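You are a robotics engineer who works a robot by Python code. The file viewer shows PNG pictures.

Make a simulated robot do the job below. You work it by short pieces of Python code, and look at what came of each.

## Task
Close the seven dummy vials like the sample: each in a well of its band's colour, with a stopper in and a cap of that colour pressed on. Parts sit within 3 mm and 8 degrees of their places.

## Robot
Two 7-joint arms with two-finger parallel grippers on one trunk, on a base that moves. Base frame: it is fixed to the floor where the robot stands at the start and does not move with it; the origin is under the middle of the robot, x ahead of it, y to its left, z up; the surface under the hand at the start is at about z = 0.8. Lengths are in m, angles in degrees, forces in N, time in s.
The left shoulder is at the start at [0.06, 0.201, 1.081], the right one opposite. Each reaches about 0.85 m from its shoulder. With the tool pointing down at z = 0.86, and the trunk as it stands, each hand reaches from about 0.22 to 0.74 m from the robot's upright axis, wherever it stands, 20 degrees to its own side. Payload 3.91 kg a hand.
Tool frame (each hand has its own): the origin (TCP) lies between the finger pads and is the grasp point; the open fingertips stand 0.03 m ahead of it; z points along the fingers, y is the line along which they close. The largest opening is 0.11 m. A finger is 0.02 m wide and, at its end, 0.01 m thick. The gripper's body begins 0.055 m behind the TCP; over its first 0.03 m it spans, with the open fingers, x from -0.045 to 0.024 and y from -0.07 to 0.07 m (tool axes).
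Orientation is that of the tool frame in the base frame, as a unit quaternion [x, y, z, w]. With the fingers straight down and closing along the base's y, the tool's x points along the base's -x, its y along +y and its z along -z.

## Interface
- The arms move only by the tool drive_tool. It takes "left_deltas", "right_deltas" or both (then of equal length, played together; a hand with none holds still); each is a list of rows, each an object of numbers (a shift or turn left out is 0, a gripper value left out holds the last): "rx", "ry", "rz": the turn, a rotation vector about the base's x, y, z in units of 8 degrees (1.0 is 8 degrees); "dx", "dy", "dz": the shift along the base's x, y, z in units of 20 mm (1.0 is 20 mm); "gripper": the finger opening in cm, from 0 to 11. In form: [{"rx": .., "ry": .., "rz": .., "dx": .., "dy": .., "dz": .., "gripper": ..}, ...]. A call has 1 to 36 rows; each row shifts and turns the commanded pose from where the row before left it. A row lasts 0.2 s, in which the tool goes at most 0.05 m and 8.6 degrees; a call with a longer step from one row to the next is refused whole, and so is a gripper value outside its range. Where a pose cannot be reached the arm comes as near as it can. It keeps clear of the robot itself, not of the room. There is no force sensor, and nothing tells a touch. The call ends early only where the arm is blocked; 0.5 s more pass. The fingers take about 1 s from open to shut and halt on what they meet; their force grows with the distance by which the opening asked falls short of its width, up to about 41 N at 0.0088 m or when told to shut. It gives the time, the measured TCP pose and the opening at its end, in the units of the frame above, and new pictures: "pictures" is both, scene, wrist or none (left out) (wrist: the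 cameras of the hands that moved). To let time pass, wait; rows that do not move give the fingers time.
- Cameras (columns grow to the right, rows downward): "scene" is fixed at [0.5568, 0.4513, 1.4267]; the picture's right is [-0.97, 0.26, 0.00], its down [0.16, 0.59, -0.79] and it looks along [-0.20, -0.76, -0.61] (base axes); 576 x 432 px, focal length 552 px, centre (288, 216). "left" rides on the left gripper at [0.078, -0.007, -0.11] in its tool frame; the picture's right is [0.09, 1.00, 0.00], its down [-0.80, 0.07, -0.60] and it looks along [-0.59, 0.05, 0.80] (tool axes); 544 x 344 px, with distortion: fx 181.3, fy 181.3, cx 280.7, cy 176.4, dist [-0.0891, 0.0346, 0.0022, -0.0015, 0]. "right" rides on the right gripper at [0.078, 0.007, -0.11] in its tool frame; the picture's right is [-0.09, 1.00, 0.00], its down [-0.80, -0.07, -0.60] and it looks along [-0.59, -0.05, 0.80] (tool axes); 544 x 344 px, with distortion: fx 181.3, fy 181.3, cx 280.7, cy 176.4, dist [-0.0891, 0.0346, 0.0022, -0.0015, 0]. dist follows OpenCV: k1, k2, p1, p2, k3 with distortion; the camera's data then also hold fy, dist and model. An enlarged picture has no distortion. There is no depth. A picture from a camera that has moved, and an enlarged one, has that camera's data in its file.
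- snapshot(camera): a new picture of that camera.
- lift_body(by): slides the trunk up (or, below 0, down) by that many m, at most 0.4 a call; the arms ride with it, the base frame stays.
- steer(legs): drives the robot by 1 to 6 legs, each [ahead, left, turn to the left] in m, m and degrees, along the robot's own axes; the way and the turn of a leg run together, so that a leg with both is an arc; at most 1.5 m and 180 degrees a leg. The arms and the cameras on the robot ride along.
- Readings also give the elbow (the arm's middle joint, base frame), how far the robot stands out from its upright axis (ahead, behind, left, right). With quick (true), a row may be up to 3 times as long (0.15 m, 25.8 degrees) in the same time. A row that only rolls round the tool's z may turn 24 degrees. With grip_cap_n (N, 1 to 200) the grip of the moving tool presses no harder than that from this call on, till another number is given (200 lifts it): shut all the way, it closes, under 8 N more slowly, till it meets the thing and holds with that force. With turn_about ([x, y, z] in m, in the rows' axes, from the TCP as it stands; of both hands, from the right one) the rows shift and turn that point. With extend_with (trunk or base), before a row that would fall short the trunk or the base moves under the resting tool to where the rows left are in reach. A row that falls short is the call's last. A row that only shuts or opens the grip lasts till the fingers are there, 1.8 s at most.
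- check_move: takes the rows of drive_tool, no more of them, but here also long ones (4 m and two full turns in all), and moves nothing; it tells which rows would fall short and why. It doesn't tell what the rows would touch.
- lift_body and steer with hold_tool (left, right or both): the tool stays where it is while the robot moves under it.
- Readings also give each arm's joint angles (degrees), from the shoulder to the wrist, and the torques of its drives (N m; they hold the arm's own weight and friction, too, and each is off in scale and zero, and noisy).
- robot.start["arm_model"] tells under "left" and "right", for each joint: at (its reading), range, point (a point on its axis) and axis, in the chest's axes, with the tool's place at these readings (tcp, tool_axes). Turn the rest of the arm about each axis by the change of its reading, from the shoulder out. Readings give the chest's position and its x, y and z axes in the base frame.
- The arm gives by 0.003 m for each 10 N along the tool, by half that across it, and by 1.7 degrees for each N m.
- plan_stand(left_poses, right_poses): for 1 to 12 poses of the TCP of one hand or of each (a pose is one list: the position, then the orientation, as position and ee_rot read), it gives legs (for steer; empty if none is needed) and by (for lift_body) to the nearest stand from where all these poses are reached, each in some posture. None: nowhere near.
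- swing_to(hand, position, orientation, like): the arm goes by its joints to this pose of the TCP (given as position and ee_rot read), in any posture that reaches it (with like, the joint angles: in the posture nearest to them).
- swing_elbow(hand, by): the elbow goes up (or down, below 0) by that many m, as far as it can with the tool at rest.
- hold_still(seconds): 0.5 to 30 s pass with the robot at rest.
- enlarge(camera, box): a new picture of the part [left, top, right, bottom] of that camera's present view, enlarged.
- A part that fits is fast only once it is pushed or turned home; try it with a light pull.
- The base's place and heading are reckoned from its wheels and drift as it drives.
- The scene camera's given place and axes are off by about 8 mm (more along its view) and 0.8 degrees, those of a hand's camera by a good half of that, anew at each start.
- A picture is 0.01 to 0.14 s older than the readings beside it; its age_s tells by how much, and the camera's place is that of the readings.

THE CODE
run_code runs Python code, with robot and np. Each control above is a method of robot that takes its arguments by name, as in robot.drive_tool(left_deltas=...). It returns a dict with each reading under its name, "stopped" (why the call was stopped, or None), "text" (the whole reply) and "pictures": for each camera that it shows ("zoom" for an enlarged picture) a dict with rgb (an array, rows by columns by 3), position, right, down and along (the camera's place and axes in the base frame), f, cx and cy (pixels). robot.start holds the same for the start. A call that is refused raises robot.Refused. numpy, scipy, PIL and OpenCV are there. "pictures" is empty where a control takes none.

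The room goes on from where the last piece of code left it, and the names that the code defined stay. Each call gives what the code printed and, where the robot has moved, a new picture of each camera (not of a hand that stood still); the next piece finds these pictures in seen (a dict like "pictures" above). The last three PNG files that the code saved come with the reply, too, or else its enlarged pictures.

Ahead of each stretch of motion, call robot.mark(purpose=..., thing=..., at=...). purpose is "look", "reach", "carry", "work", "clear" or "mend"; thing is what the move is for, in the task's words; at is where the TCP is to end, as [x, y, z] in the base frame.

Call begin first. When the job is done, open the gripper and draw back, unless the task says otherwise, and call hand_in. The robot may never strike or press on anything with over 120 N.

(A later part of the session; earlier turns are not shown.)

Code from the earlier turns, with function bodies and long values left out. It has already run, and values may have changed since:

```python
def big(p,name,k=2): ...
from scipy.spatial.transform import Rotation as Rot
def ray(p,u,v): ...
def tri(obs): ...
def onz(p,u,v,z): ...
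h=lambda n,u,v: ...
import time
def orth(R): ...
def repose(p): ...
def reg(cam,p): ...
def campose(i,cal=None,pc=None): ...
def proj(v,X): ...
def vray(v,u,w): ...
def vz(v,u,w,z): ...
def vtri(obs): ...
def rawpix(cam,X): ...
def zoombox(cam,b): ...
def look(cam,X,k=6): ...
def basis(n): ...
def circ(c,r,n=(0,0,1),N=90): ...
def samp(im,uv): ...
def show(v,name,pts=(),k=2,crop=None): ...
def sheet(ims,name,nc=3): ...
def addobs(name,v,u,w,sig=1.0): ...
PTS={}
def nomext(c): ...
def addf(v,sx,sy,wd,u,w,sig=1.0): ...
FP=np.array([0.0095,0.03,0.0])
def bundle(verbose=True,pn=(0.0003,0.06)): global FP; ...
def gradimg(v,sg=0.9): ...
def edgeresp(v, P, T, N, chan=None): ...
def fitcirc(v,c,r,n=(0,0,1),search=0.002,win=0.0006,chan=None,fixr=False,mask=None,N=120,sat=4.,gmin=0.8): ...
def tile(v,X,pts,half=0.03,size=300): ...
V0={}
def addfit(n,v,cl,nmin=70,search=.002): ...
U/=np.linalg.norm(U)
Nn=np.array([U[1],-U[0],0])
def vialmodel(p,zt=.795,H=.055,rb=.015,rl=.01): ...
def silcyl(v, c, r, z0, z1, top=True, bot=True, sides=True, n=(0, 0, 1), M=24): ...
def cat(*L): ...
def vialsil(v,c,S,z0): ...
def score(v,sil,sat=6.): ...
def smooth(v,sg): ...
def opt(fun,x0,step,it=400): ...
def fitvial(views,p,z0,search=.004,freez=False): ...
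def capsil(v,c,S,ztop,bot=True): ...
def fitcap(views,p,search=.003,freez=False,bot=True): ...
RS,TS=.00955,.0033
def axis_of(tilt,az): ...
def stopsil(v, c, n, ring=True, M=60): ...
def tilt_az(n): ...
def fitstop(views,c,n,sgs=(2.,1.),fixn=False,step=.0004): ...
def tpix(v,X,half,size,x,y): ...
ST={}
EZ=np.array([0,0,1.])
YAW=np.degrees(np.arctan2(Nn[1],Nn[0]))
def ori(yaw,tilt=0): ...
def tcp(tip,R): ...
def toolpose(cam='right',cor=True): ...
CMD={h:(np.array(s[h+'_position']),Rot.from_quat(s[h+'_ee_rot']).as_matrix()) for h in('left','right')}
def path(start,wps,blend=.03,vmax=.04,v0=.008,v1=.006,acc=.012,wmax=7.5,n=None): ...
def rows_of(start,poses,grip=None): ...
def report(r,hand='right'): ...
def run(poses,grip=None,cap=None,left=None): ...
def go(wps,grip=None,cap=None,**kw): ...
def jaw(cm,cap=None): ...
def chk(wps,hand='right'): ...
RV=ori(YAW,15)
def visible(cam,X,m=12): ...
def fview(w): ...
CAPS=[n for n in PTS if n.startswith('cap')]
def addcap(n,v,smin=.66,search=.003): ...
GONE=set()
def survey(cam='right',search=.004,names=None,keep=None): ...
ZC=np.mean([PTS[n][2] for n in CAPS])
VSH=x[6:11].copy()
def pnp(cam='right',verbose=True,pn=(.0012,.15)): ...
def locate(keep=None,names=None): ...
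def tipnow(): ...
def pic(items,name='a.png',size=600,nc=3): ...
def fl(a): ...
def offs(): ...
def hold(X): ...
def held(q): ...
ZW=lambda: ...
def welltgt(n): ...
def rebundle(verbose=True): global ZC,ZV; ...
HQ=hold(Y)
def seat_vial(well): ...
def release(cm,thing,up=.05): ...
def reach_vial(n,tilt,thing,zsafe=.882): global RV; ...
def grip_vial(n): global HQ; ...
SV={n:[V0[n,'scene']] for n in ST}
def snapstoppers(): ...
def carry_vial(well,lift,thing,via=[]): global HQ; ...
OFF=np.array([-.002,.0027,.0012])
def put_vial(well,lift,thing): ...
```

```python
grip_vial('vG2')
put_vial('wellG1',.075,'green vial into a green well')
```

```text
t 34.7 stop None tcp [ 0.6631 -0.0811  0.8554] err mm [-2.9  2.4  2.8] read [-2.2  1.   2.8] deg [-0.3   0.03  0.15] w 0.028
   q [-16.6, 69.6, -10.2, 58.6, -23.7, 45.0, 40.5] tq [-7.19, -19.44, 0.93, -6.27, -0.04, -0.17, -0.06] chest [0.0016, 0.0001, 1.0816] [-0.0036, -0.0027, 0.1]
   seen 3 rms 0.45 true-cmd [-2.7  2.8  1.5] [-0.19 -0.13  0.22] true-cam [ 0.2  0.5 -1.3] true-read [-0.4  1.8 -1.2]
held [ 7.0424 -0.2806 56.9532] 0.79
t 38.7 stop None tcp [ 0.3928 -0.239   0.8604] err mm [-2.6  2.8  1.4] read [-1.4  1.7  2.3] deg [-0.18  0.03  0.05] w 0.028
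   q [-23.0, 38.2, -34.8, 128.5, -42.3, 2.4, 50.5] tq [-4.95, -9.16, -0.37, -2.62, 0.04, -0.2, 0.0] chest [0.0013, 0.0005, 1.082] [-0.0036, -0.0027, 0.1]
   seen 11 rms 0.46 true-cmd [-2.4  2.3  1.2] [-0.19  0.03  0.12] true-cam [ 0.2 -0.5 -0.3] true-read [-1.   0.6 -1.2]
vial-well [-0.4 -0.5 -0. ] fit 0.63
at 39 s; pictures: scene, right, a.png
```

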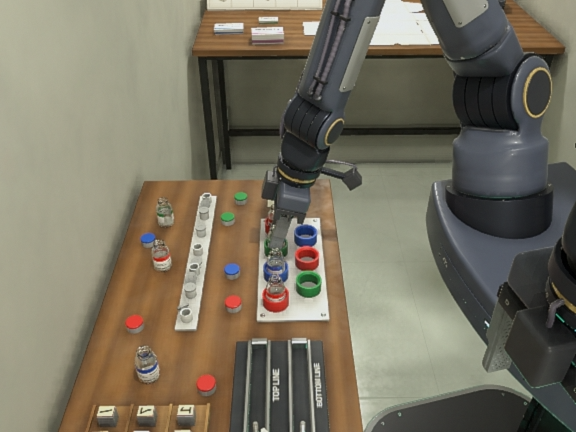

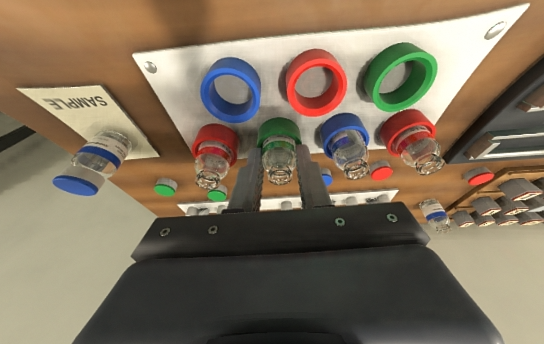

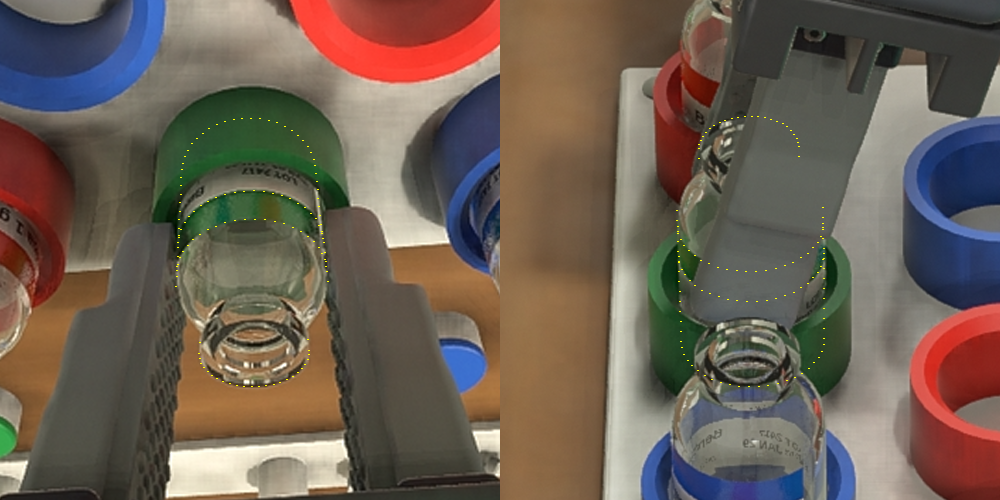

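```python
OFF=np.array([-.0022,.0026,.0012])
release(4.2,'green vial')
d=reach_vial('vB1',0,'blue vial')
snapstoppers()
assert abs(d@Nn)<.002 and abs(d@U)<.002
grip_vial('vB1')
put_vial('wellB1',.075,'blue vial into a blue well')
```

```text
t 39.4 stop None tcp [ 0.3926 -0.2411  0.86  ] err mm [-2.8  0.7  1. ] read [-0.5  1.7  1.4] deg [-0.12  0.15  0.11] w 0.042
   q [-22.7, 38.3, -34.5, 128.4, -42.4, 2.5, 50.4] tq [-5.07, -9.31, -0.41, -2.73, 0.04, -0.22, 0.01] chest [0.0013, 0.0004, 1.0819] [-0.0036, -0.0027, 0.1]
t 42.7 stop None tcp [ 0.6286 -0.0421  0.8543] err mm [-1.5  1.1  0.7] read [-1.5  0.2  0.9] deg [-0.15  0.16 -0.09] w 0.042
   q [-16.0, 73.2, -4.4, 49.9, -17.2, 63.3, 36.9] tq [-8.31, -19.63, 1.27, -5.9, 0.04, -0.02, 0.02] chest [0.0033, 0.0008, 1.081] [-0.0036, -0.0027, 0.1]
   seen 5 rms 0.3 true-cmd [-1.6  1.4  1.5] [-0.2   0.24 -0.07] true-cam [-0.2  0.4  0.8] true-read [-0.1  1.2  0.6]
vial [ 0.6278 -0.0406  0.7973] 0.8 tip-vial N,U,z [ 0.8 -1.1 27.8]
t 44.5 stop None tcp [ 0.6277 -0.0412  0.8557] err mm [-2.4  1.9  2.2] read [-1.9  0.5  1.1] deg [-0.11 -0.14 -0.17] w 0.0278
   q [-16.1, 72.9, -4.5, 50.5, -17.2, 62.7, 37.1] tq [-7.33, -18.7, 1.07, -5.44, 0.04, 0.23, -0.01] chest [0.0032, 0.0008, 1.081] [-0.0036, -0.0027, 0.1]
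   seen 5 rms 0.33 true-cmd [-2.   1.9  1.9] [-0.09 -0.14 -0.1 ] true-cam [ 0.4 -0.1 -0.3] true-read [-0.1  1.3  0.7]
held [ 0.6994 -0.2403 58.1738] 0.78
t 48.7 stop None tcp [ 0.343  -0.2569  0.8617] err mm [-3.3  3.8  1.4] read [-2.5  2.9  3.1] deg [-0.05  0.08 -0.02] w 0.0278
   q [-2.6, 30.4, -16.5, 127.5, -31.9, 22.2, 31.9] tq [-4.73, -9.85, 0.7, -2.28, -0.04, 0.06, 0.01] chest [0.0009, -0.0003, 1.0804] [-0.0036, -0.0027, 0.1]
   seen 6 rms 0.28 true-cmd [-2.9  2.7  1.2] [-0.12  0.11 -0.02] true-cam [ 0.4 -1.1 -0.2] true-read [-0.4 -0.1 -1.9]
vial-well [-0.8  0.   0. ] fit 0.7
at 49 s; pictures: scene, right, a.png
```

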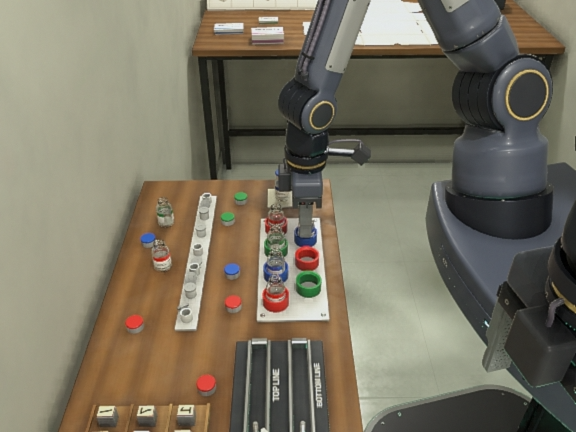

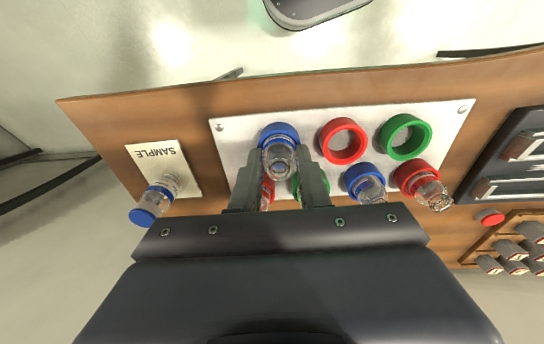

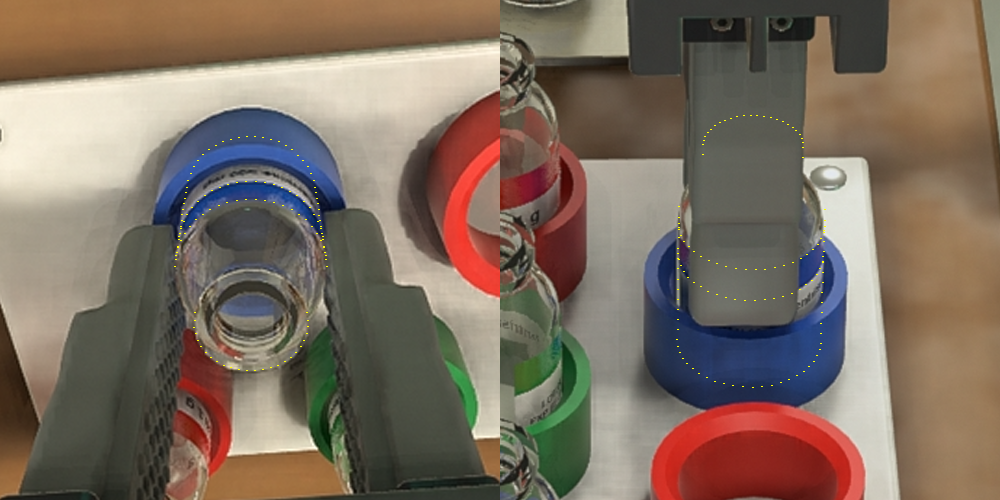

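```python
release(4.2,'blue vial')
d=reach_vial('vR2',0,'red vial')
snapstoppers()
assert abs(d@Nn)<.002 and abs(d@U)<.002
grip_vial('vR2')
OFF=np.array([-.0025,.0027,.0012])
put_vial('wellR2',.075,'red vial into a red well')
```

```text
t 49.2 stop None tcp [ 0.3432 -0.2573  0.8618] err mm [-3.1  3.4  1.5] read [-2.7  1.7  1.9] deg [-0.11  0.15 -0.  ] w 0.0419
   q [-2.6, 30.3, -16.4, 127.4, -31.8, 22.4, 31.8] tq [-4.53, -10.45, 0.68, -2.45, -0.04, 0.01, 0.02] chest [0.0007, -0.0003, 1.0804] [-0.0036, -0.0027, 0.1]
t 52.0 stop None tcp [ 0.5926 -0.2571  0.8532] err mm [-2.6  3.5 -0.4] read [-1.3  2.2 -0.1] deg [-0.12  0.23  0.01] w 0.0419
   q [2.8, 57.2, -6.8, 69.0, -18.0, 53.2, 18.2] tq [-7.21, -18.45, 1.19, -5.11, -0.05, 0.0, 0.01] chest [0.0031, 0.0013, 1.0802] [-0.0036, -0.0027, 0.1]
   seen 9 rms 0.32 true-cmd [-1.5  2.6 -0.4] [-0.17  0.23 -0.01] true-cam [ 1.1 -0.9 -0. ] true-read [-0.3  0.4 -0.4]
vial [ 0.5931 -0.2583  0.7973] 0.83 tip-vial N,U,z [ 0.5  0.3 25.9]
t 53.9 stop None tcp [ 0.5926 -0.2582  0.8533] err mm [-2.6  2.4 -0.2] read [-1.8  2.5  0.3] deg [-0.35  0.26 -0.06] w 0.0279
   q [2.6, 57.2, -7.0, 69.1, -18.1, 53.2, 18.4] tq [-7.45, -18.49, 1.18, -5.15, 0.02, 0.1, 0.02] chest [0.003, 0.0013, 1.0801] [-0.0036, -0.0027, 0.1]
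   seen 10 rms 0.48 true-cmd [-2.1  2.9 -0. ] [-0.35  0.29 -0.04] true-cam [0.5 0.5 0.2] true-read [-0.3  0.4 -0.4]
held [-0.3621 -0.1264 56.2744] 0.78
t 57.5 stop None tcp [ 0.3561 -0.1991  0.8612] err mm [-3.7  3.2  2.8] read [-1.7  2.4  3. ] deg [-0.2   0.24 -0.12] w 0.0279
   q [-11.8, 35.4, -14.8, 125.6, -31.4, 23.0, 42.8] tq [-4.32, -10.18, 0.31, -2.35, -0.13, 0.16, 0.02] chest [0.0029, 0.0001, 1.0809] [-0.0036, -0.0027, 0.1]
   seen 5 rms 1.07 true-cmd [-1.9  2.   1.5] [-0.28  0.27 -0.05] true-cam [ 1.9 -1.2 -1.3] true-read [-0.2 -0.4 -1.5]
vial-well [ 0.4 -1.   0.3] fit 0.75
at 57 s; pictures: scene, right, a.png
```

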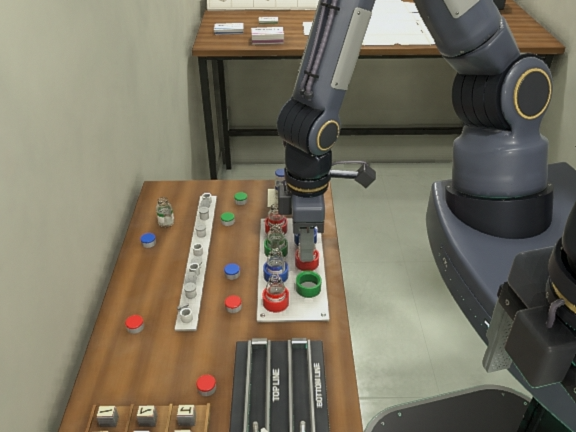

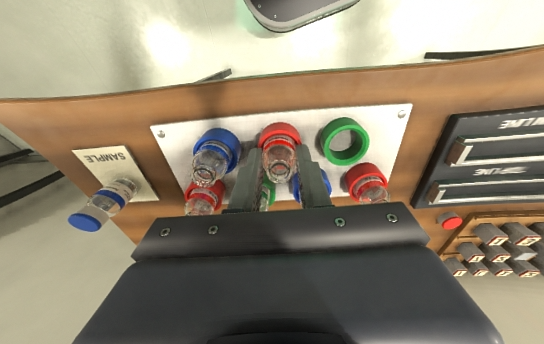

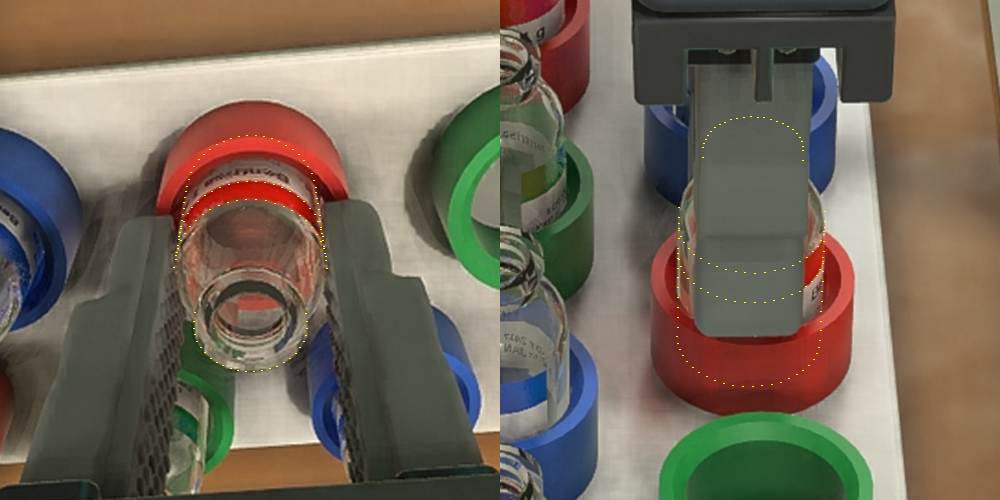

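```python
release(4.2,'red vial')
OFF=np.array([-.002,.0026,.0007])
d=reach_vial('vG1',6,'green vial')
snapstoppers()
assert abs(d@Nn)<.002 and abs(d@U)<.002
grip_vial('vG1')
OFF=np.array([-.0022,.0025,.0012])
put_vial('wellG2',.075,'green vial into a green well')
```

```text
t 58.3 stop None tcp [ 0.3564 -0.1992  0.8609] err mm [-3.4  3.   2.5] read [-1.2  2.2  2.8] deg [-0.2   0.3  -0.15] w 0.0419
   q [-11.7, 35.5, -14.7, 125.5, -31.3, 23.1, 42.7] tq [-5.02, -10.11, 0.7, -2.49, -0.05, 0.0, 0.01] chest [0.0029, 0.0, 1.0809] [-0.0036, -0.0027, 0.1]
t 61.4 stop None tcp [ 0.5736 -0.3768  0.8551] err mm [-3.2  2.2  1.3] read [-1.4  1.8  0.4] deg [-0.3   0.15  0.01] w 0.0419
   q [15.9, 50.9, -4.9, 73.3, -21.1, 45.0, 7.7] tq [-6.83, -18.56, 1.39, -5.03, 0.03, -0.08, -0.02] chest [0.0024, 0.0003, 1.0806] [-0.0036, -0.0027, 0.1]
   seen 6 rms 0.42 true-cmd [-2.   2.   0.1] [-0.3  0.1  0. ] true-cam [ 1.3 -0.3 -1.1] true-read [-0.6  0.2 -0.3]
vial [ 0.5778 -0.3775  0.7973] 0.78 tip-vial N,U,z [ 0.1 -0.4 26.9]
t 63.5 stop None tcp [ 0.5746 -0.377   0.8546] err mm [-2.2  2.   0.7] read [-1.8  1.7  2.1] deg [-0.11 -0.07 -0.03] w 0.0276
   q [16.0, 50.8, -4.8, 73.3, -20.9, 44.9, 7.6] tq [-6.56, -16.47, 1.37, -4.74, 0.03, 0.11, 0.0] chest [0.0022, 0.0003, 1.0806] [-0.0036, -0.0027, 0.1]
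   seen 6 rms 0.43 true-cmd [-1.9  2.   0.8] [-0.05 -0.03 -0.03] true-cam [ 0.2 -0.1  0.1] true-read [-0.1  0.2 -1.4]
held [ 3.3703 -0.1472 57.3525] 0.75
t 67.4 stop None tcp [ 0.3702 -0.1401  0.8604] err mm [-1.2  3.1  0.9] read [-1.3  1.8  0.9] deg [-0.25  0.16 -0.03] w 0.0276
   q [-26.7, 40.1, -18.3, 125.9, -37.5, 17.7, 61.4] tq [-4.88, -9.54, 0.38, -3.14, -0.02, -0.26, 0.02] chest [0.001, 0.0, 1.0799] [-0.0036, -0.0027, 0.1]
   seen 5 rms 0.33 true-cmd [-1.4  2.7  0.9] [-0.24  0.09 -0.06] true-cam [-0.1 -0.4  0. ] true-read [-0.1  1.   0. ]
vial-well [ 0.7 -0.  -0.3] fit 0.66
at 67 s; pictures: scene, right, a.png
```

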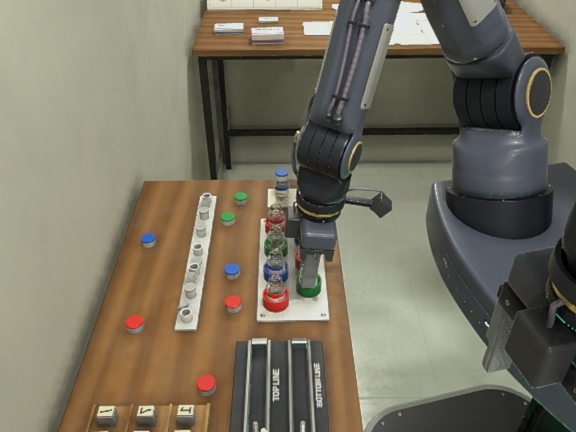

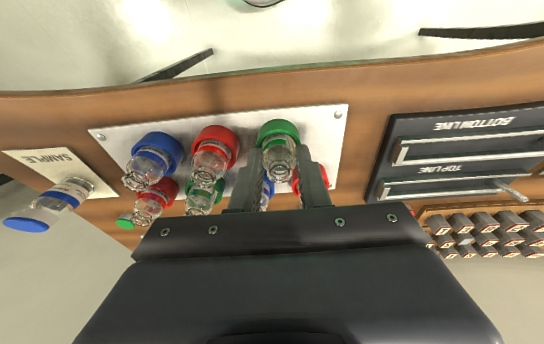

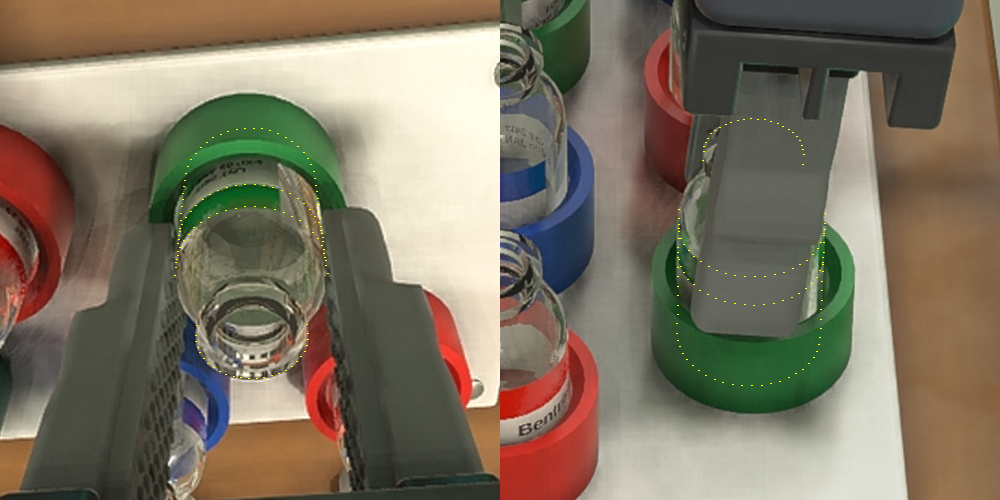

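```python
t0=time.time();rebundle();print(time.time()-t0)
ims=[]
for n in ST:
    c,a=ST[n];vs=SV[n]+[V0[n,'left']]
    c0=c+(PTS['sl4']-np.array([.5324,-.2739,.8143]))
    if n=='LB':a=EZ.copy()
    c1,a1,sc=fitstop(vs,c0,a,sgs=(3.,2.))
    scs=[score(v,stopsil(v,c1,a1),3.) for v in vs]
    vs=[v for v,q in zip(vs,scs) if q>.5]
    c1,a1,sc=fitstop(vs,c1,a1,sgs=(1.5,1.),step=.0002);ST[n]=(c1,a1)
    print(n,c1,np.round(tilt_az(a1),1),round(sc,2),np.round(scs,2),'N,U',round((c1-PTS['sl4'])@Nn*1000,1),round((c1-PTS['sl4'])@U*1000,1))
    ims+=[tile(v,c1,[stopsil(v,c1,a1)[0]],half=.018,size=360) for v in (vs+vs+vs)[:5]]
sheet(ims,'c.png',nc=5)
print({n:PTS[n] for n in('stripc1','stripc2','st2','sl4')})
```

```text
scene [  0.3182   0.0217 -10.5797] [ 0.2175 -0.4078 -0.1636] sd [0.96 0.83 0.88] [0.036 0.056 0.053]
left [ 0.2206 -0.4954 -5.3025] [ 0.2013  0.1659 -0.1154] sd [0.3  0.43 0.83] [0.102 0.088 0.078]
right [-0.6632 -2.7979  0.9876] [-0.0938  0.6298  0.1968] sd [0.16 0.34 0.77] [0.054 0.04  0.04 ]
FP [ 9.426  29.8306  0.0518] rms 0.3 finger [ 0.1 -0.2 -0.1 -0.7 -0.1 -0.5  0.1  1.  -0.1  0.7 -0.   0.6  0.3 -0.  -0.2 -1.2] rad 0.44 {'well': np.float64(20.46), 'sl': np.float64(8.61), 'st': np.float64(9.47)}
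bad []
pcor {29: array([-0.26,  0.69,  1.86, -0.01, -0.02, -0.09]), 31: array([ 0.32, -0.22,  1.21, -0.04, -0.03,  0.01]), 32: array([ 0.13, -0.02, -0.42,  0.03, -0.  ,  0.03]), 33: array([-0.13, -0.12, -0.43, -0.01, -0.03,  0.04])}
ZC 0.81 ZW 0.8233 pitch 0.050019890901802505 0.06001383991983364
4.519197702407837
LA [ 0.5009 -0.398   0.8121] [55.2 83.5] 0.73 [0.73 0.48 0.64 0.49 0.68] N,U 1.0 -128.8
LB [ 0.5368 -0.2416  0.8129] [   1.3 -134.8] 0.7 [0.7  0.62 0.67 0.63 0.82 0.6  0.71] N,U -1.4 31.6
LC [ 0.5502 -0.2051  0.8117] [43.  86.9] 0.65 [0.69 0.57 0.62 0.56 0.47 0.44 0.69] N,U 3.0 70.3
LD [ 0.5698 -0.1471  0.8118] [ 54.4 -74.6] 0.79 [0.79 0.73 0.74 0.78 0.82 0.73 0.78] N,U 8.3 131.3
{'stripc1': array([ 0.4749, -0.434 ,  0.8013]), 'stripc2': array([ 0.5858, -0.1113,  0.8017]), 'st2': array([ 0.5069, -0.3699,  0.8205]), 'sl4': array([ 0.5306, -0.2727,  0.8172])}
at 67 s; pictures: c.png
```

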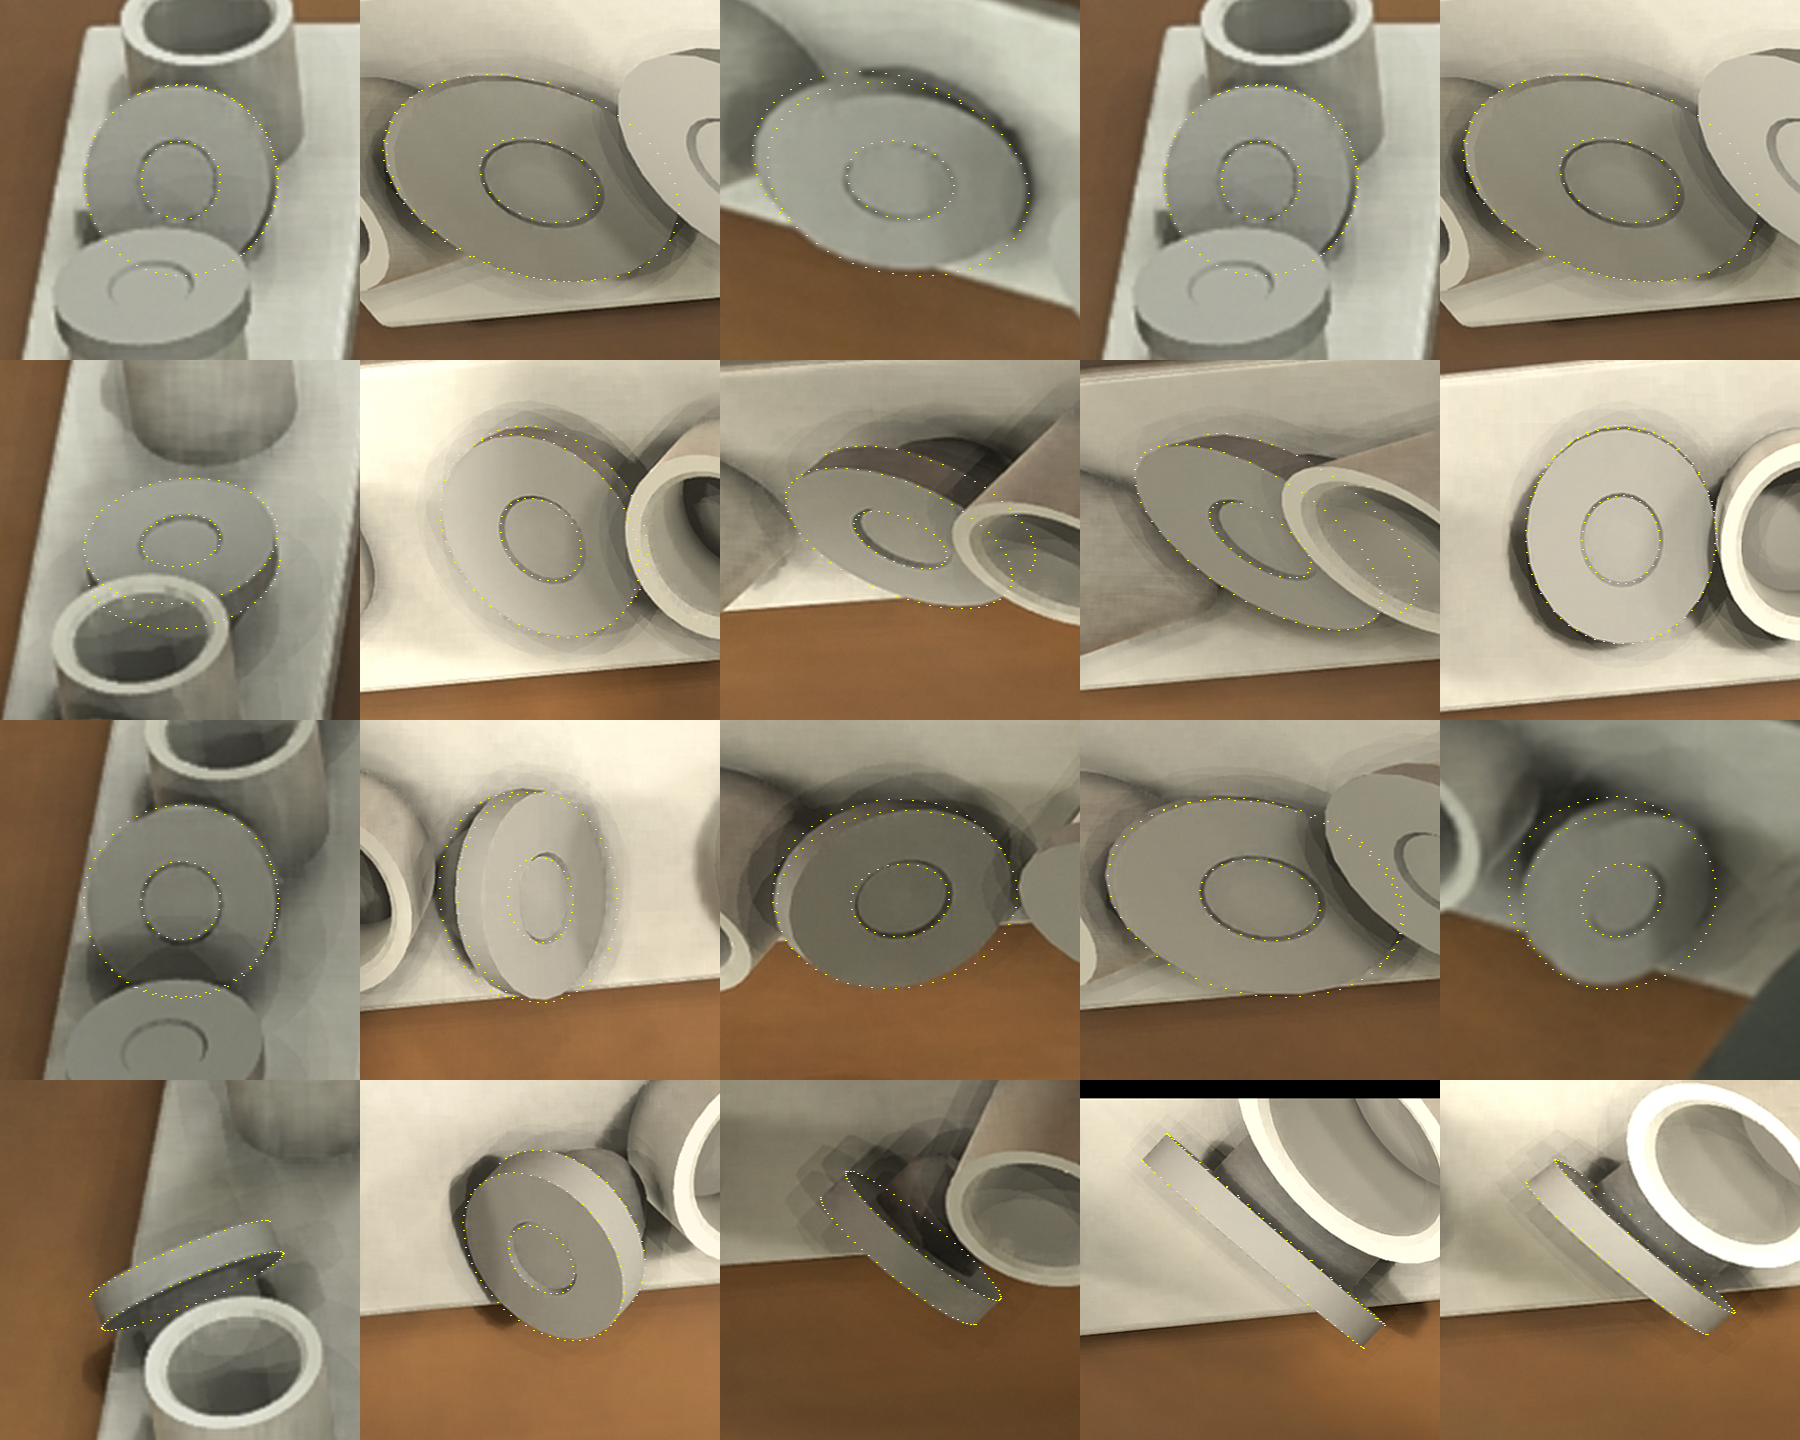

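```python
RS=.00947
def stopsil(v,c,n,ring=True,M=60):
    o,R=campose(v['id']);e1,e2=basis(n);d=o-c;a=np.arctan2(d@e2,d@e1);front=d@n>0
    P=[];Tn=[];Nr=[]
    def arc(t,cc,r):
        D=np.outer(np.cos(t),e1)+np.outer(np.sin(t),e2);P.append(cc+r*D);Tn.append(np.cross(n,D));Nr.append(D)
    full=np.linspace(0,2*np.pi,M,endpoint=False);half=a+np.linspace(-1.45,1.45,M//2)
    arc(full if front else half,c,RS);arc(half if front else full,c-TS*n,RS)
    if ring and front:arc(full[::2],c,.0039)
    return [np.concatenate(x) for x in(P,Tn,Nr)]
ims=[]
for n in('LA','LC'):
    vs=SV[n]+([V0[n,'right']] if n=='LA' else [])+[V0[n,'left']];c,a=ST[n]
    c1,a1,sc=max((fitstop(vs,c,axis_of(55,az),sgs=(2.,1.),step=.0003) for az in(62,70,78,86,94)),key=lambda q:q[2]);ST[n]=(c1,a1)
    print(n,c1,np.round(tilt_az(a1),1),round(sc,2),np.round([score(v,stopsil(v,c1,a1),3.) for v in vs],2),'N,U',round((c1-PTS['sl4'])@Nn*1000,1),round((c1-PTS['sl4'])@U*1000,1))
    ims+=[tile(v,c1,[stopsil(v,c1,a1)[0]],half=.018,size=440) for v in (vs+vs)[:8]]
sheet(ims,'c.png',nc=4)
```

```text
LA [ 0.5013 -0.3981  0.8123] [53.5 68. ] 0.67 [0.73 0.48 0.69 0.7  0.76 0.74] N,U 1.3 -128.8
LC [ 0.5502 -0.2045  0.812 ] [55.  75.4] 0.74 [0.7  0.72 0.8  0.7  0.76 0.83 0.69] N,U 2.9 70.9
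at 67 s; pictures: c.png
```

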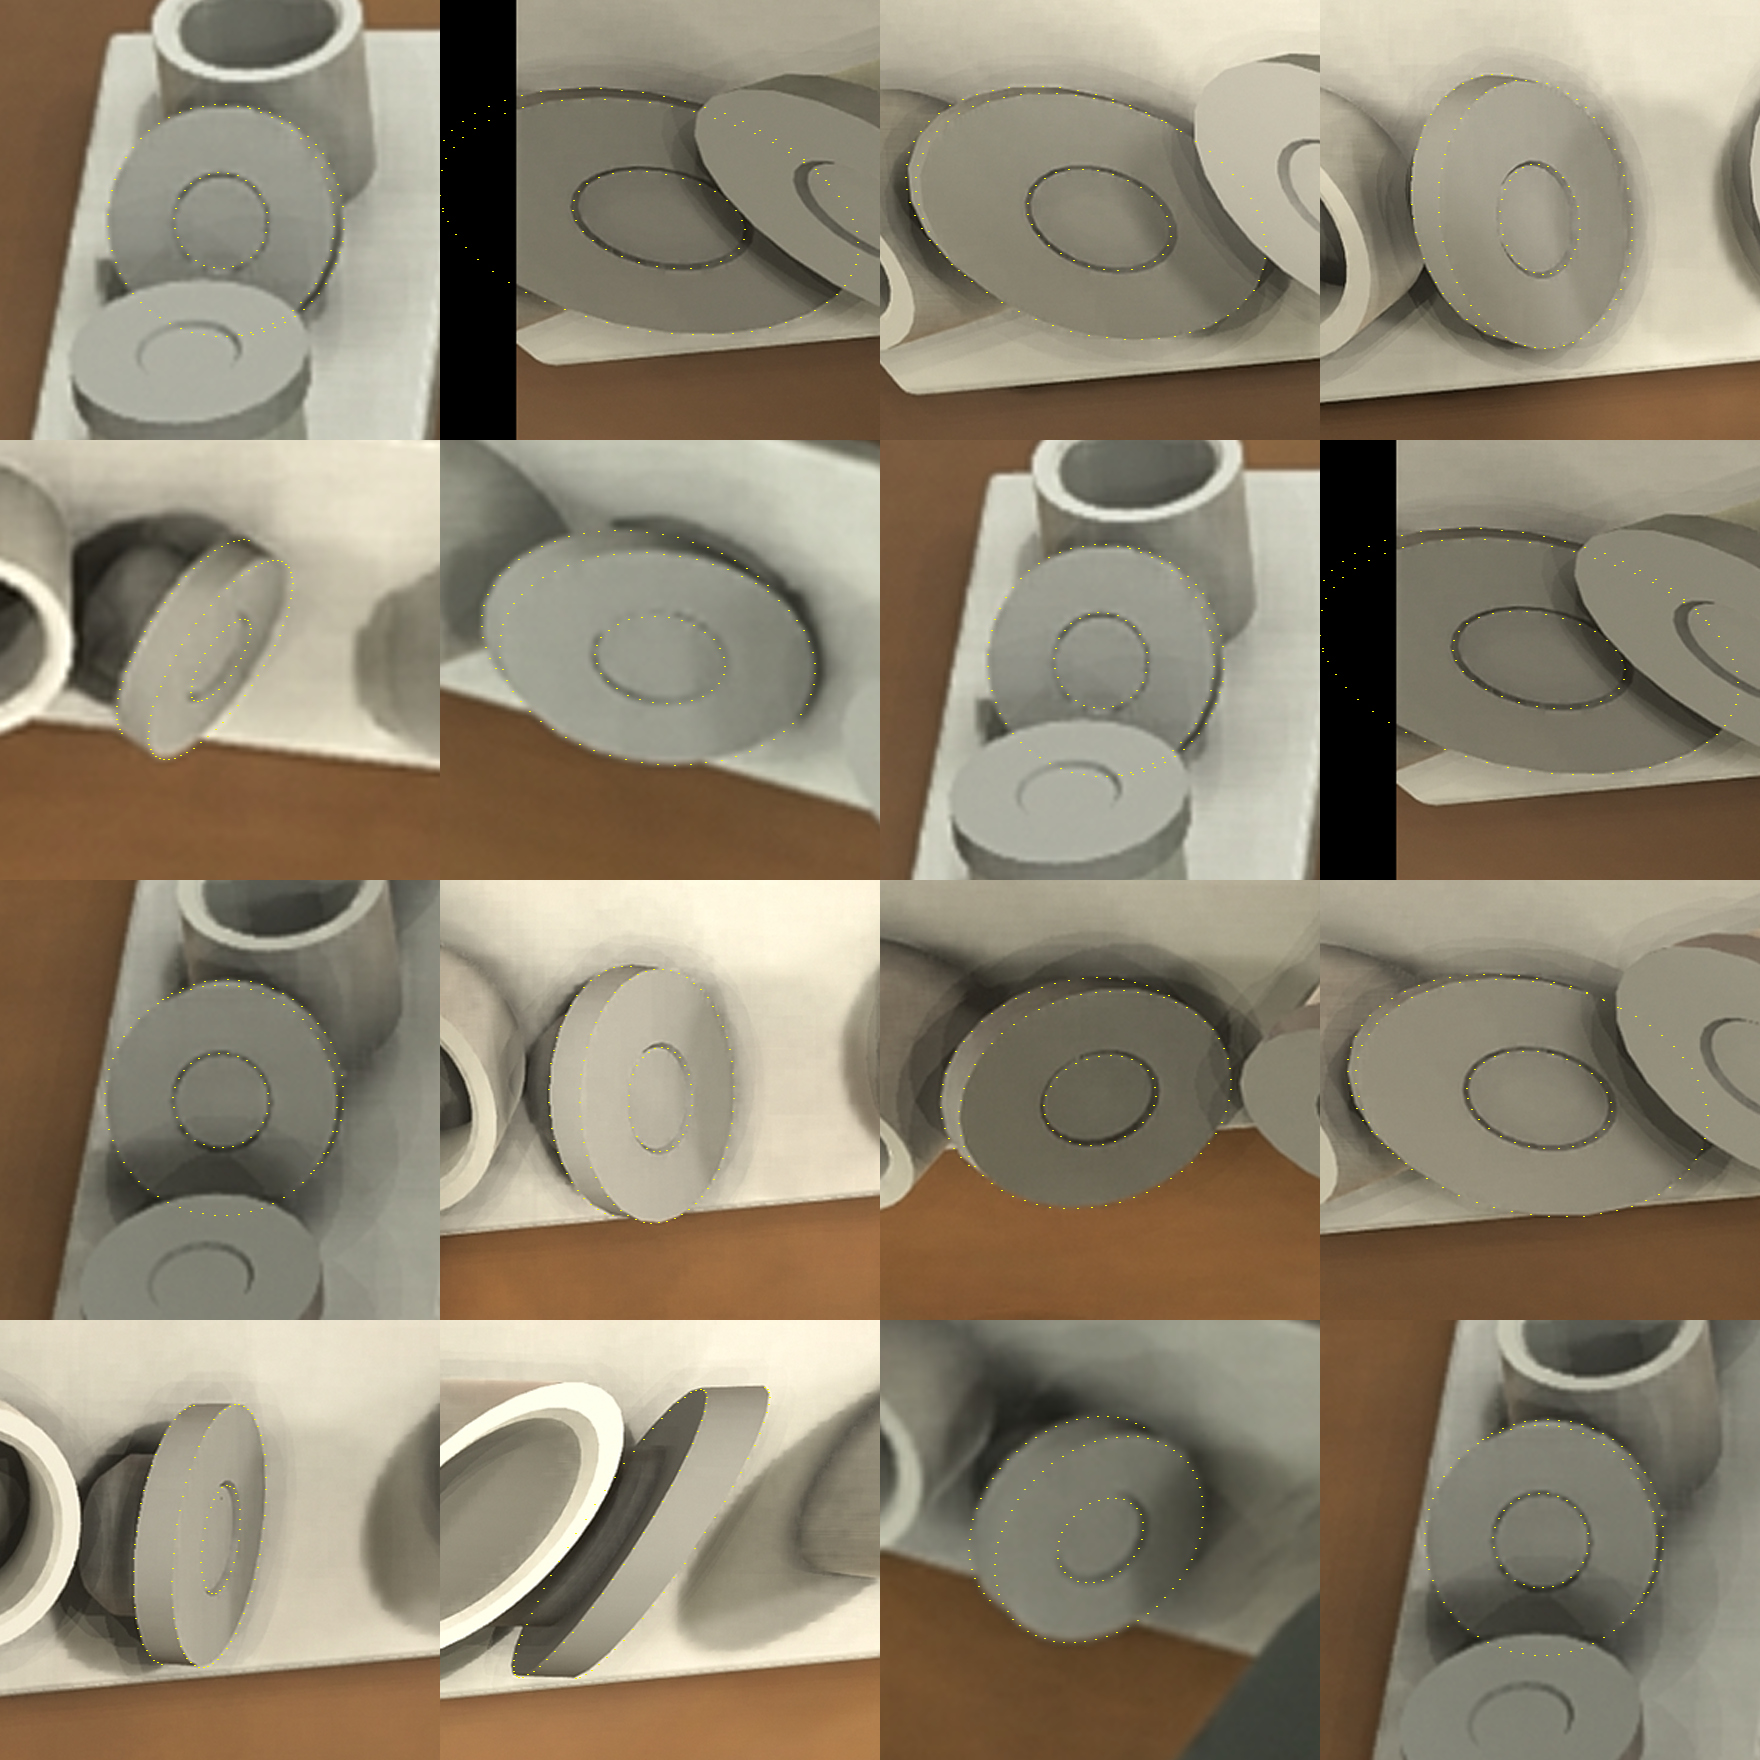

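```python
for n in('st2','st3','st6'):ST[n]=(PTS[n].copy(),EZ.copy())
ST['LB']=(ST['LB'][0],EZ.copy())
for n in('LA','LC','LD'):ST[n]=(ST[n][0],axis_of(54.5,tilt_az(ST[n][1])[1]))
SLV=[PTS['sl4']+U*.05002*k for k in range(-3,4)];ZS=.8018
def fingerpts(tip,R,w):
    P=[]
    for sy in(-1,1):
        for z in np.arange(0,.05,.001):
            th=.0105 if z<.015 else .019;hw=.0102 if z<.015 else .0115
            for x in np.linspace(-hw,hw,11):
                for y in np.linspace(0,th,6):P.append([x,sy*(w/2+y),-z])
    return tip+np.array(P)@R.T
def dcyl(P,c,r,zt):
    a=np.linalg.norm(P[:,:2]-c[:2],axis=1)-r;b=P[:,2]-zt
    return np.where((a>0)&(b>0),np.hypot(a,b),np.maximum(a,b)).min()
def clear(tip,R,w):
    P=fingerpts(tip,R,w);m=np.abs((P-PTS['sl4'])@Nn)<.016
    return dict(sleeve=round(1000*min(dcyl(P,c,.0087,c[2]) for c in SLV),1),strip=round(1000*(P[m,2].min()-ZS),1) if m.any() else None,cap=round(1000*min(dcyl(P,PTS[n],.0126,ZC) for n in CAPS if n not in GONE),1))
def stopgrasp(n,lean=27,dl=.0028,side=0.):
    c,a=ST[n];mid=c-a*TS/2;t,az=tilt_az(a)
    if t<10:R=ori(YAW+90,0)
    elif az>0:R=ori(az,-lean)
    else:R=ori(az+180,lean)
    return mid+dl*R[:,2]+side*R[:,0],R
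for n in ST:
    tip,R=stopgrasp(n);print(n,tip,np.degrees(np.arccos(-R[:,2]@ST[n][1])).round(1),(R[:,1]@ST[n][1]).round(3),[clear(tip,R,w) for w in(.027,.018)])
for side in(-.002,.002,.004):
    tip,R=stopgrasp('LD',side=side);print(side,[clear(tip,R,w) for w in(.027,.018)])
def upright(a,R):
    ax=np.cross(a,EZ);sn=np.linalg.norm(ax)
    return R if sn<1e-6 else Rot.from_rotvec(ax/sn*np.arctan2(sn,a[2])).as_matrix()@R
p0=CMD['right'][0]
for n,wl in(('st6','wellR3'),('st2','wellR1'),('LA','wellB1'),('LC','wellB2'),('LD','wellG2')):
    tip,R=stopgrasp(n);R2=upright(ST[n][1],R);w=np.r_[PTS[wl][:2],.857]
    print(n,chk([(p0+[0,0,.06],RV),(tcp(tip+[0,0,.07],R),R),(tcp(tip,R),R),(tcp(tip+[0,0,.07],R),R),(tcp(w+[0,0,.03],R2),R2),(tcp(w,R2),R2)]))
```

```text
LA [ 0.5003 -0.4005  0.8089] 27.5 0.0 [{'sleeve': np.float64(6.4), 'strip': np.float64(2.4), 'cap': np.float64(11.9)}, {'sleeve': np.float64(3.3), 'strip': np.float64(2.4), 'cap': np.float64(15.0)}]
LB [ 0.5368 -0.2416  0.8084] 0.0 0.0 [{'sleeve': np.float64(5.9), 'strip': np.float64(6.6), 'cap': np.float64(20.4)}, {'sleeve': np.float64(2.5), 'strip': np.float64(6.6), 'cap': np.float64(23.9)}]
LC [ 0.5496 -0.207   0.8086] 27.5 0.0 [{'sleeve': np.float64(5.5), 'strip': np.float64(2.1), 'cap': np.float64(28.9)}, {'sleeve': np.float64(2.5), 'strip': np.float64(2.1), 'cap': np.float64(32.2)}]
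LD [ 0.5691 -0.1446  0.8084] 27.5 -0.0 [{'sleeve': np.float64(0.2), 'strip': np.float64(1.9), 'cap': np.float64(29.7)}, {'sleeve': np.float64(0.2), 'strip': np.float64(1.9), 'cap': np.float64(34.1)}]
st2 [ 0.5069 -0.3699  0.8161] 0.0 0.0 [{'sleeve': np.float64(4.7), 'strip': np.float64(14.3), 'cap': np.float64(9.4)}, {'sleeve': np.float64(0.2), 'strip': np.float64(14.3), 'cap': np.float64(13.2)}]
st3 [ 0.5187 -0.3212  0.8161] 0.0 0.0 [{'sleeve': np.float64(4.8), 'strip': np.float64(14.3), 'cap': np.float64(26.8)}, {'sleeve': np.float64(0.3), 'strip': np.float64(14.3), 'cap': np.float64(29.2)}]
st6 [ 0.5542 -0.1755  0.8161] 0.0 0.0 [{'sleeve': np.float64(4.7), 'strip': np.float64(14.3), 'cap': np.float64(32.4)}, {'sleeve': np.float64(0.2), 'strip': np.float64(14.3), 'cap': np.float64(35.8)}]
-0.002 [{'sleeve': np.float64(1.9), 'strip': np.float64(2.8), 'cap': np.float64(29.7)}, {'sleeve': np.float64(1.3), 'strip': np.float64(2.8), 'cap': np.float64(34.1)}]
0.002 [{'sleeve': np.float64(-1.5), 'strip': np.float64(1.0), 'cap': np.float64(29.7)}, {'sleeve': np.float64(-1.4), 'strip': np.float64(1.0), 'cap': np.float64(34.1)}]
0.004 [{'sleeve': np.float64(-2.5), 'strip': np.float64(0.1), 'cap': np.float64(29.7)}, {'sleeve': np.float64(-2.5), 'strip': np.float64(0.1), 'cap': np.float64(34.1)}]
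st6 every row is in reach
st2 every row is in reach
LA every row is in reach
LC every row is in reach
LD every row is in reach
at 67 s; pictures: scene
```

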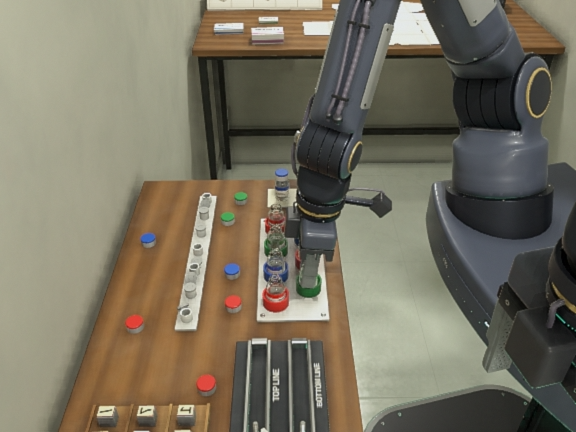

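```python
def tool_err(tip):
    p,R=toolpose();return (R.T@(tipnow()-tip)*1000).round(1)
def see_stopper(n,usescene=True):
    c,a=ST[n];vh=look('right',c);vs=look('scene',c)
    c1,a1,sc=fitstop([vh]+([vs] if usescene else []),c,a,fixn=True,step=.0003) 
    print('   stopper seen-known',((c1-c)*1000).round(2),round(sc,2),[round(score(v,stopsil(v,c,a),3.),2) for v in(vh,vs)])
    return vh,vs
def reach_stopper(n,hover=.012,zsafe=.885,opening=2.7,at_row=4,**kw):
    global GT,GR
    GT,GR=stopgrasp(n,**kw);p0,Rn=CMD['right'];g=tcp(GT,GR)-OFF
    robot.mark(purpose='reach',thing='stopper',at=fl(g))
    up=np.r_[p0[:2],max(p0[2]+.015,zsafe-.03*Rn[2,2])];ab=np.r_[g[:2],min(up[2],zsafe-.03*GR[2,2])]
    go([(up,Rn),(ab,GR),(g+[0,0,hover],GR)],grip={at_row:opening},blend=.02)
    locate();print('   tip-target (tool xyz)',tool_err(GT+[0,0,hover]))
    vh,vs=see_stopper(n);c,a=ST[n]
    pic([(v,c,[stopsil(v,c,a)[0],tipnow()],.03) for v in(vh,vs)])
release(4.2,'green vial')
OFF=np.array([-.002,.0025,.001])
reach_stopper('st6',at_row=7)
```

```text
t 68.2 stop None tcp [ 0.3699 -0.1403  0.8599] err mm [-1.6  2.8  0.4] read [-1.6  1.5  0.4] deg [-0.29  0.19 -0.03] w 0.0417
   q [-26.8, 40.2, -18.4, 126.0, -37.5, 17.6, 61.4] tq [-4.7, -10.36, 0.57, -2.71, 0.0, -0.01, -0.01] chest [0.001, -0.0001, 1.0798] [-0.0036, -0.0027, 0.1]
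t 72.3 stop None tcp [ 0.5534 -0.1771  0.8589] err mm [-2.9  0.9  1.8] read [-1.3  1.9  2.9] deg [-0.07 -0.04 -0.1 ] w 0.0266
   q [6.2, 54.7, 13.3, 81.2, -40.2, 53.0, -47.5] tq [-6.98, -16.93, 3.18, -4.66, 0.02, 0.13, -0.04] chest [0.0015, -0.0004, 1.0798] [-0.0036, -0.0027, 0.1]
   seen 10 rms 0.68 true-cmd [-1.4 -0.1  2.1] [-0.06  0.01 -0.13] true-cam [ 1.5 -0.9  0.3] true-read [-0.1 -2.  -0.8]
   tip-target (tool xyz) [ 2.4 -1.2 -1.1]
   stopper seen-known [ 0.03  0.08 -0.11] 0.79 [np.float64(0.81), np.float64(0.76)]
at 72 s; pictures: scene, right, a.png
```

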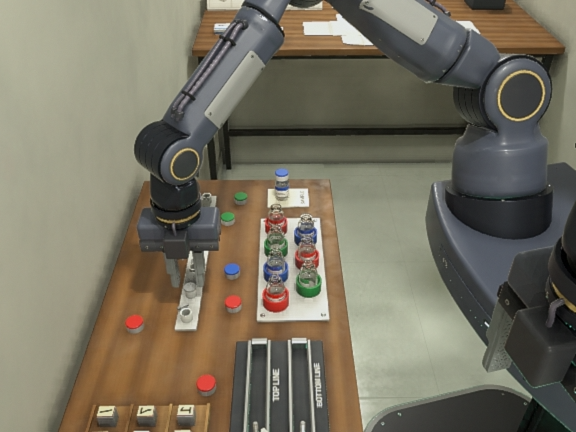

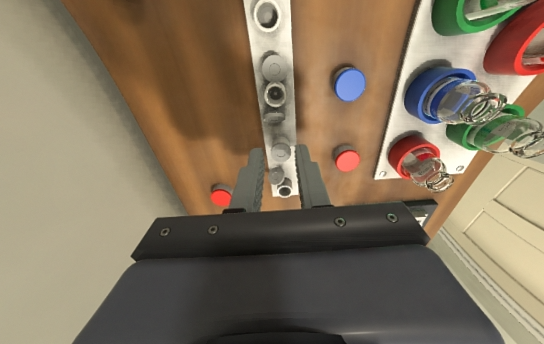

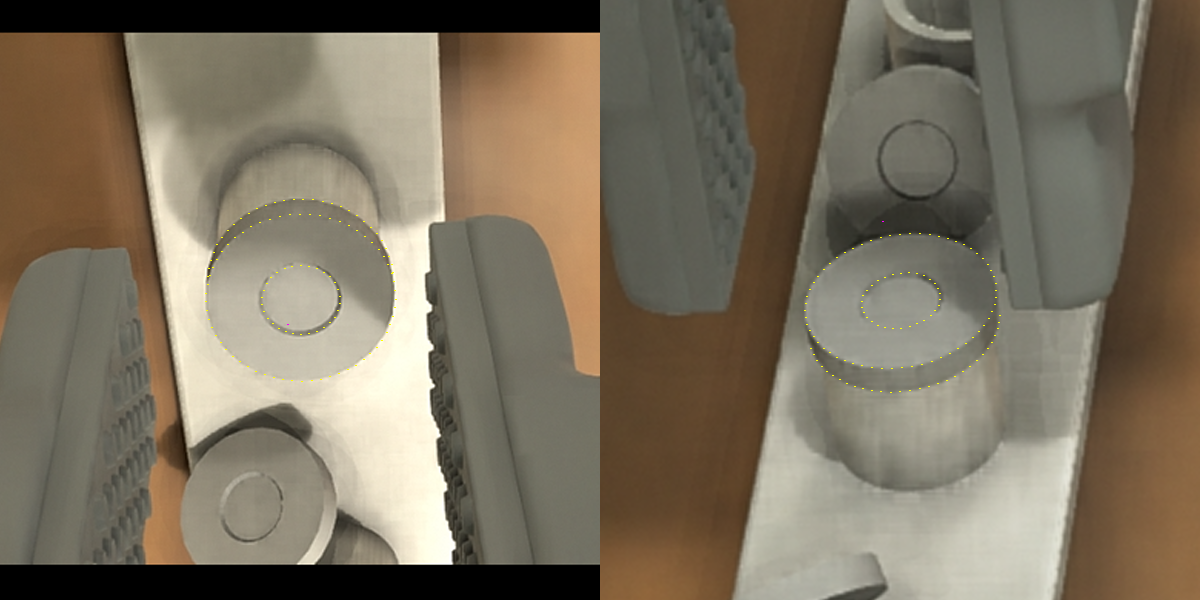

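```python
def tipcorners(w):
    p,R=toolpose();return np.array([p+R@np.array([sx*FP[0],sy*(w/2+FP[2]),FP[1]]) for sy in(-1,1) for sx in(1,-1)])
def tipedges(w):
    p,R=toolpose();return np.array([p+R@np.array([sx*FP[0],sy*(w/2+FP[2]),FP[1]]) for sy in(-1,1) for sx in np.linspace(-1,1,15)])
X=tipnow();vh=look('right',X);vs=look('scene',X)
pic([(v,X,[tipedges(.027)],.022) for v in(vh,vs)],size=900)
rebundle()
print(tool_err(GT+[0,0,.012]),(toolpose()[0]-CMD['right'][0])*1000)
```

```text
scene [  0.5778  -0.4815 -10.8112] [ 0.2125 -0.3946 -0.1675] sd [0.88 0.8  0.86] [0.035 0.052 0.048]
left [ 0.1626 -0.4484 -5.9621] [ 0.1974  0.184  -0.1077] sd [0.3  0.42 0.79] [0.1   0.087 0.078]
right [-0.7233 -2.7783  0.2987] [-0.1004  0.6399  0.2062] sd [0.16 0.33 0.7 ] [0.046 0.039 0.039]
FP [ 9.4699 29.8675  0.2768] rms 0.32 finger [ 0.3 -0.1  0.1 -0.6 -0.2 -0.4  0.1  1.  -0.1  0.7  0.   0.6  0.3 -0.  -0.2 -1.2] rad 0.44 {'well': np.float64(20.45), 'sl': np.float64(8.6), 'st': np.float64(9.47)}
bad []
pcor {31: array([ 0.37, -0.29,  1.17, -0.04, -0.04,  0.02]), 32: array([ 0.18, -0.09, -0.46,  0.03, -0.01,  0.03]), 33: array([-0.2 , -0.15, -0.41, -0.01, -0.03,  0.03]), 35: array([-1.19,  0.13, -0.26,  0.01,  0.02,  0.02])}
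ZC 0.8105 ZW 0.8238 pitch 0.05000908145606311 0.060005538647388466
[ 2.  -0.7 -1.1] [-1.8264  0.4422  2.0693]
at 72 s; pictures: a.png
```

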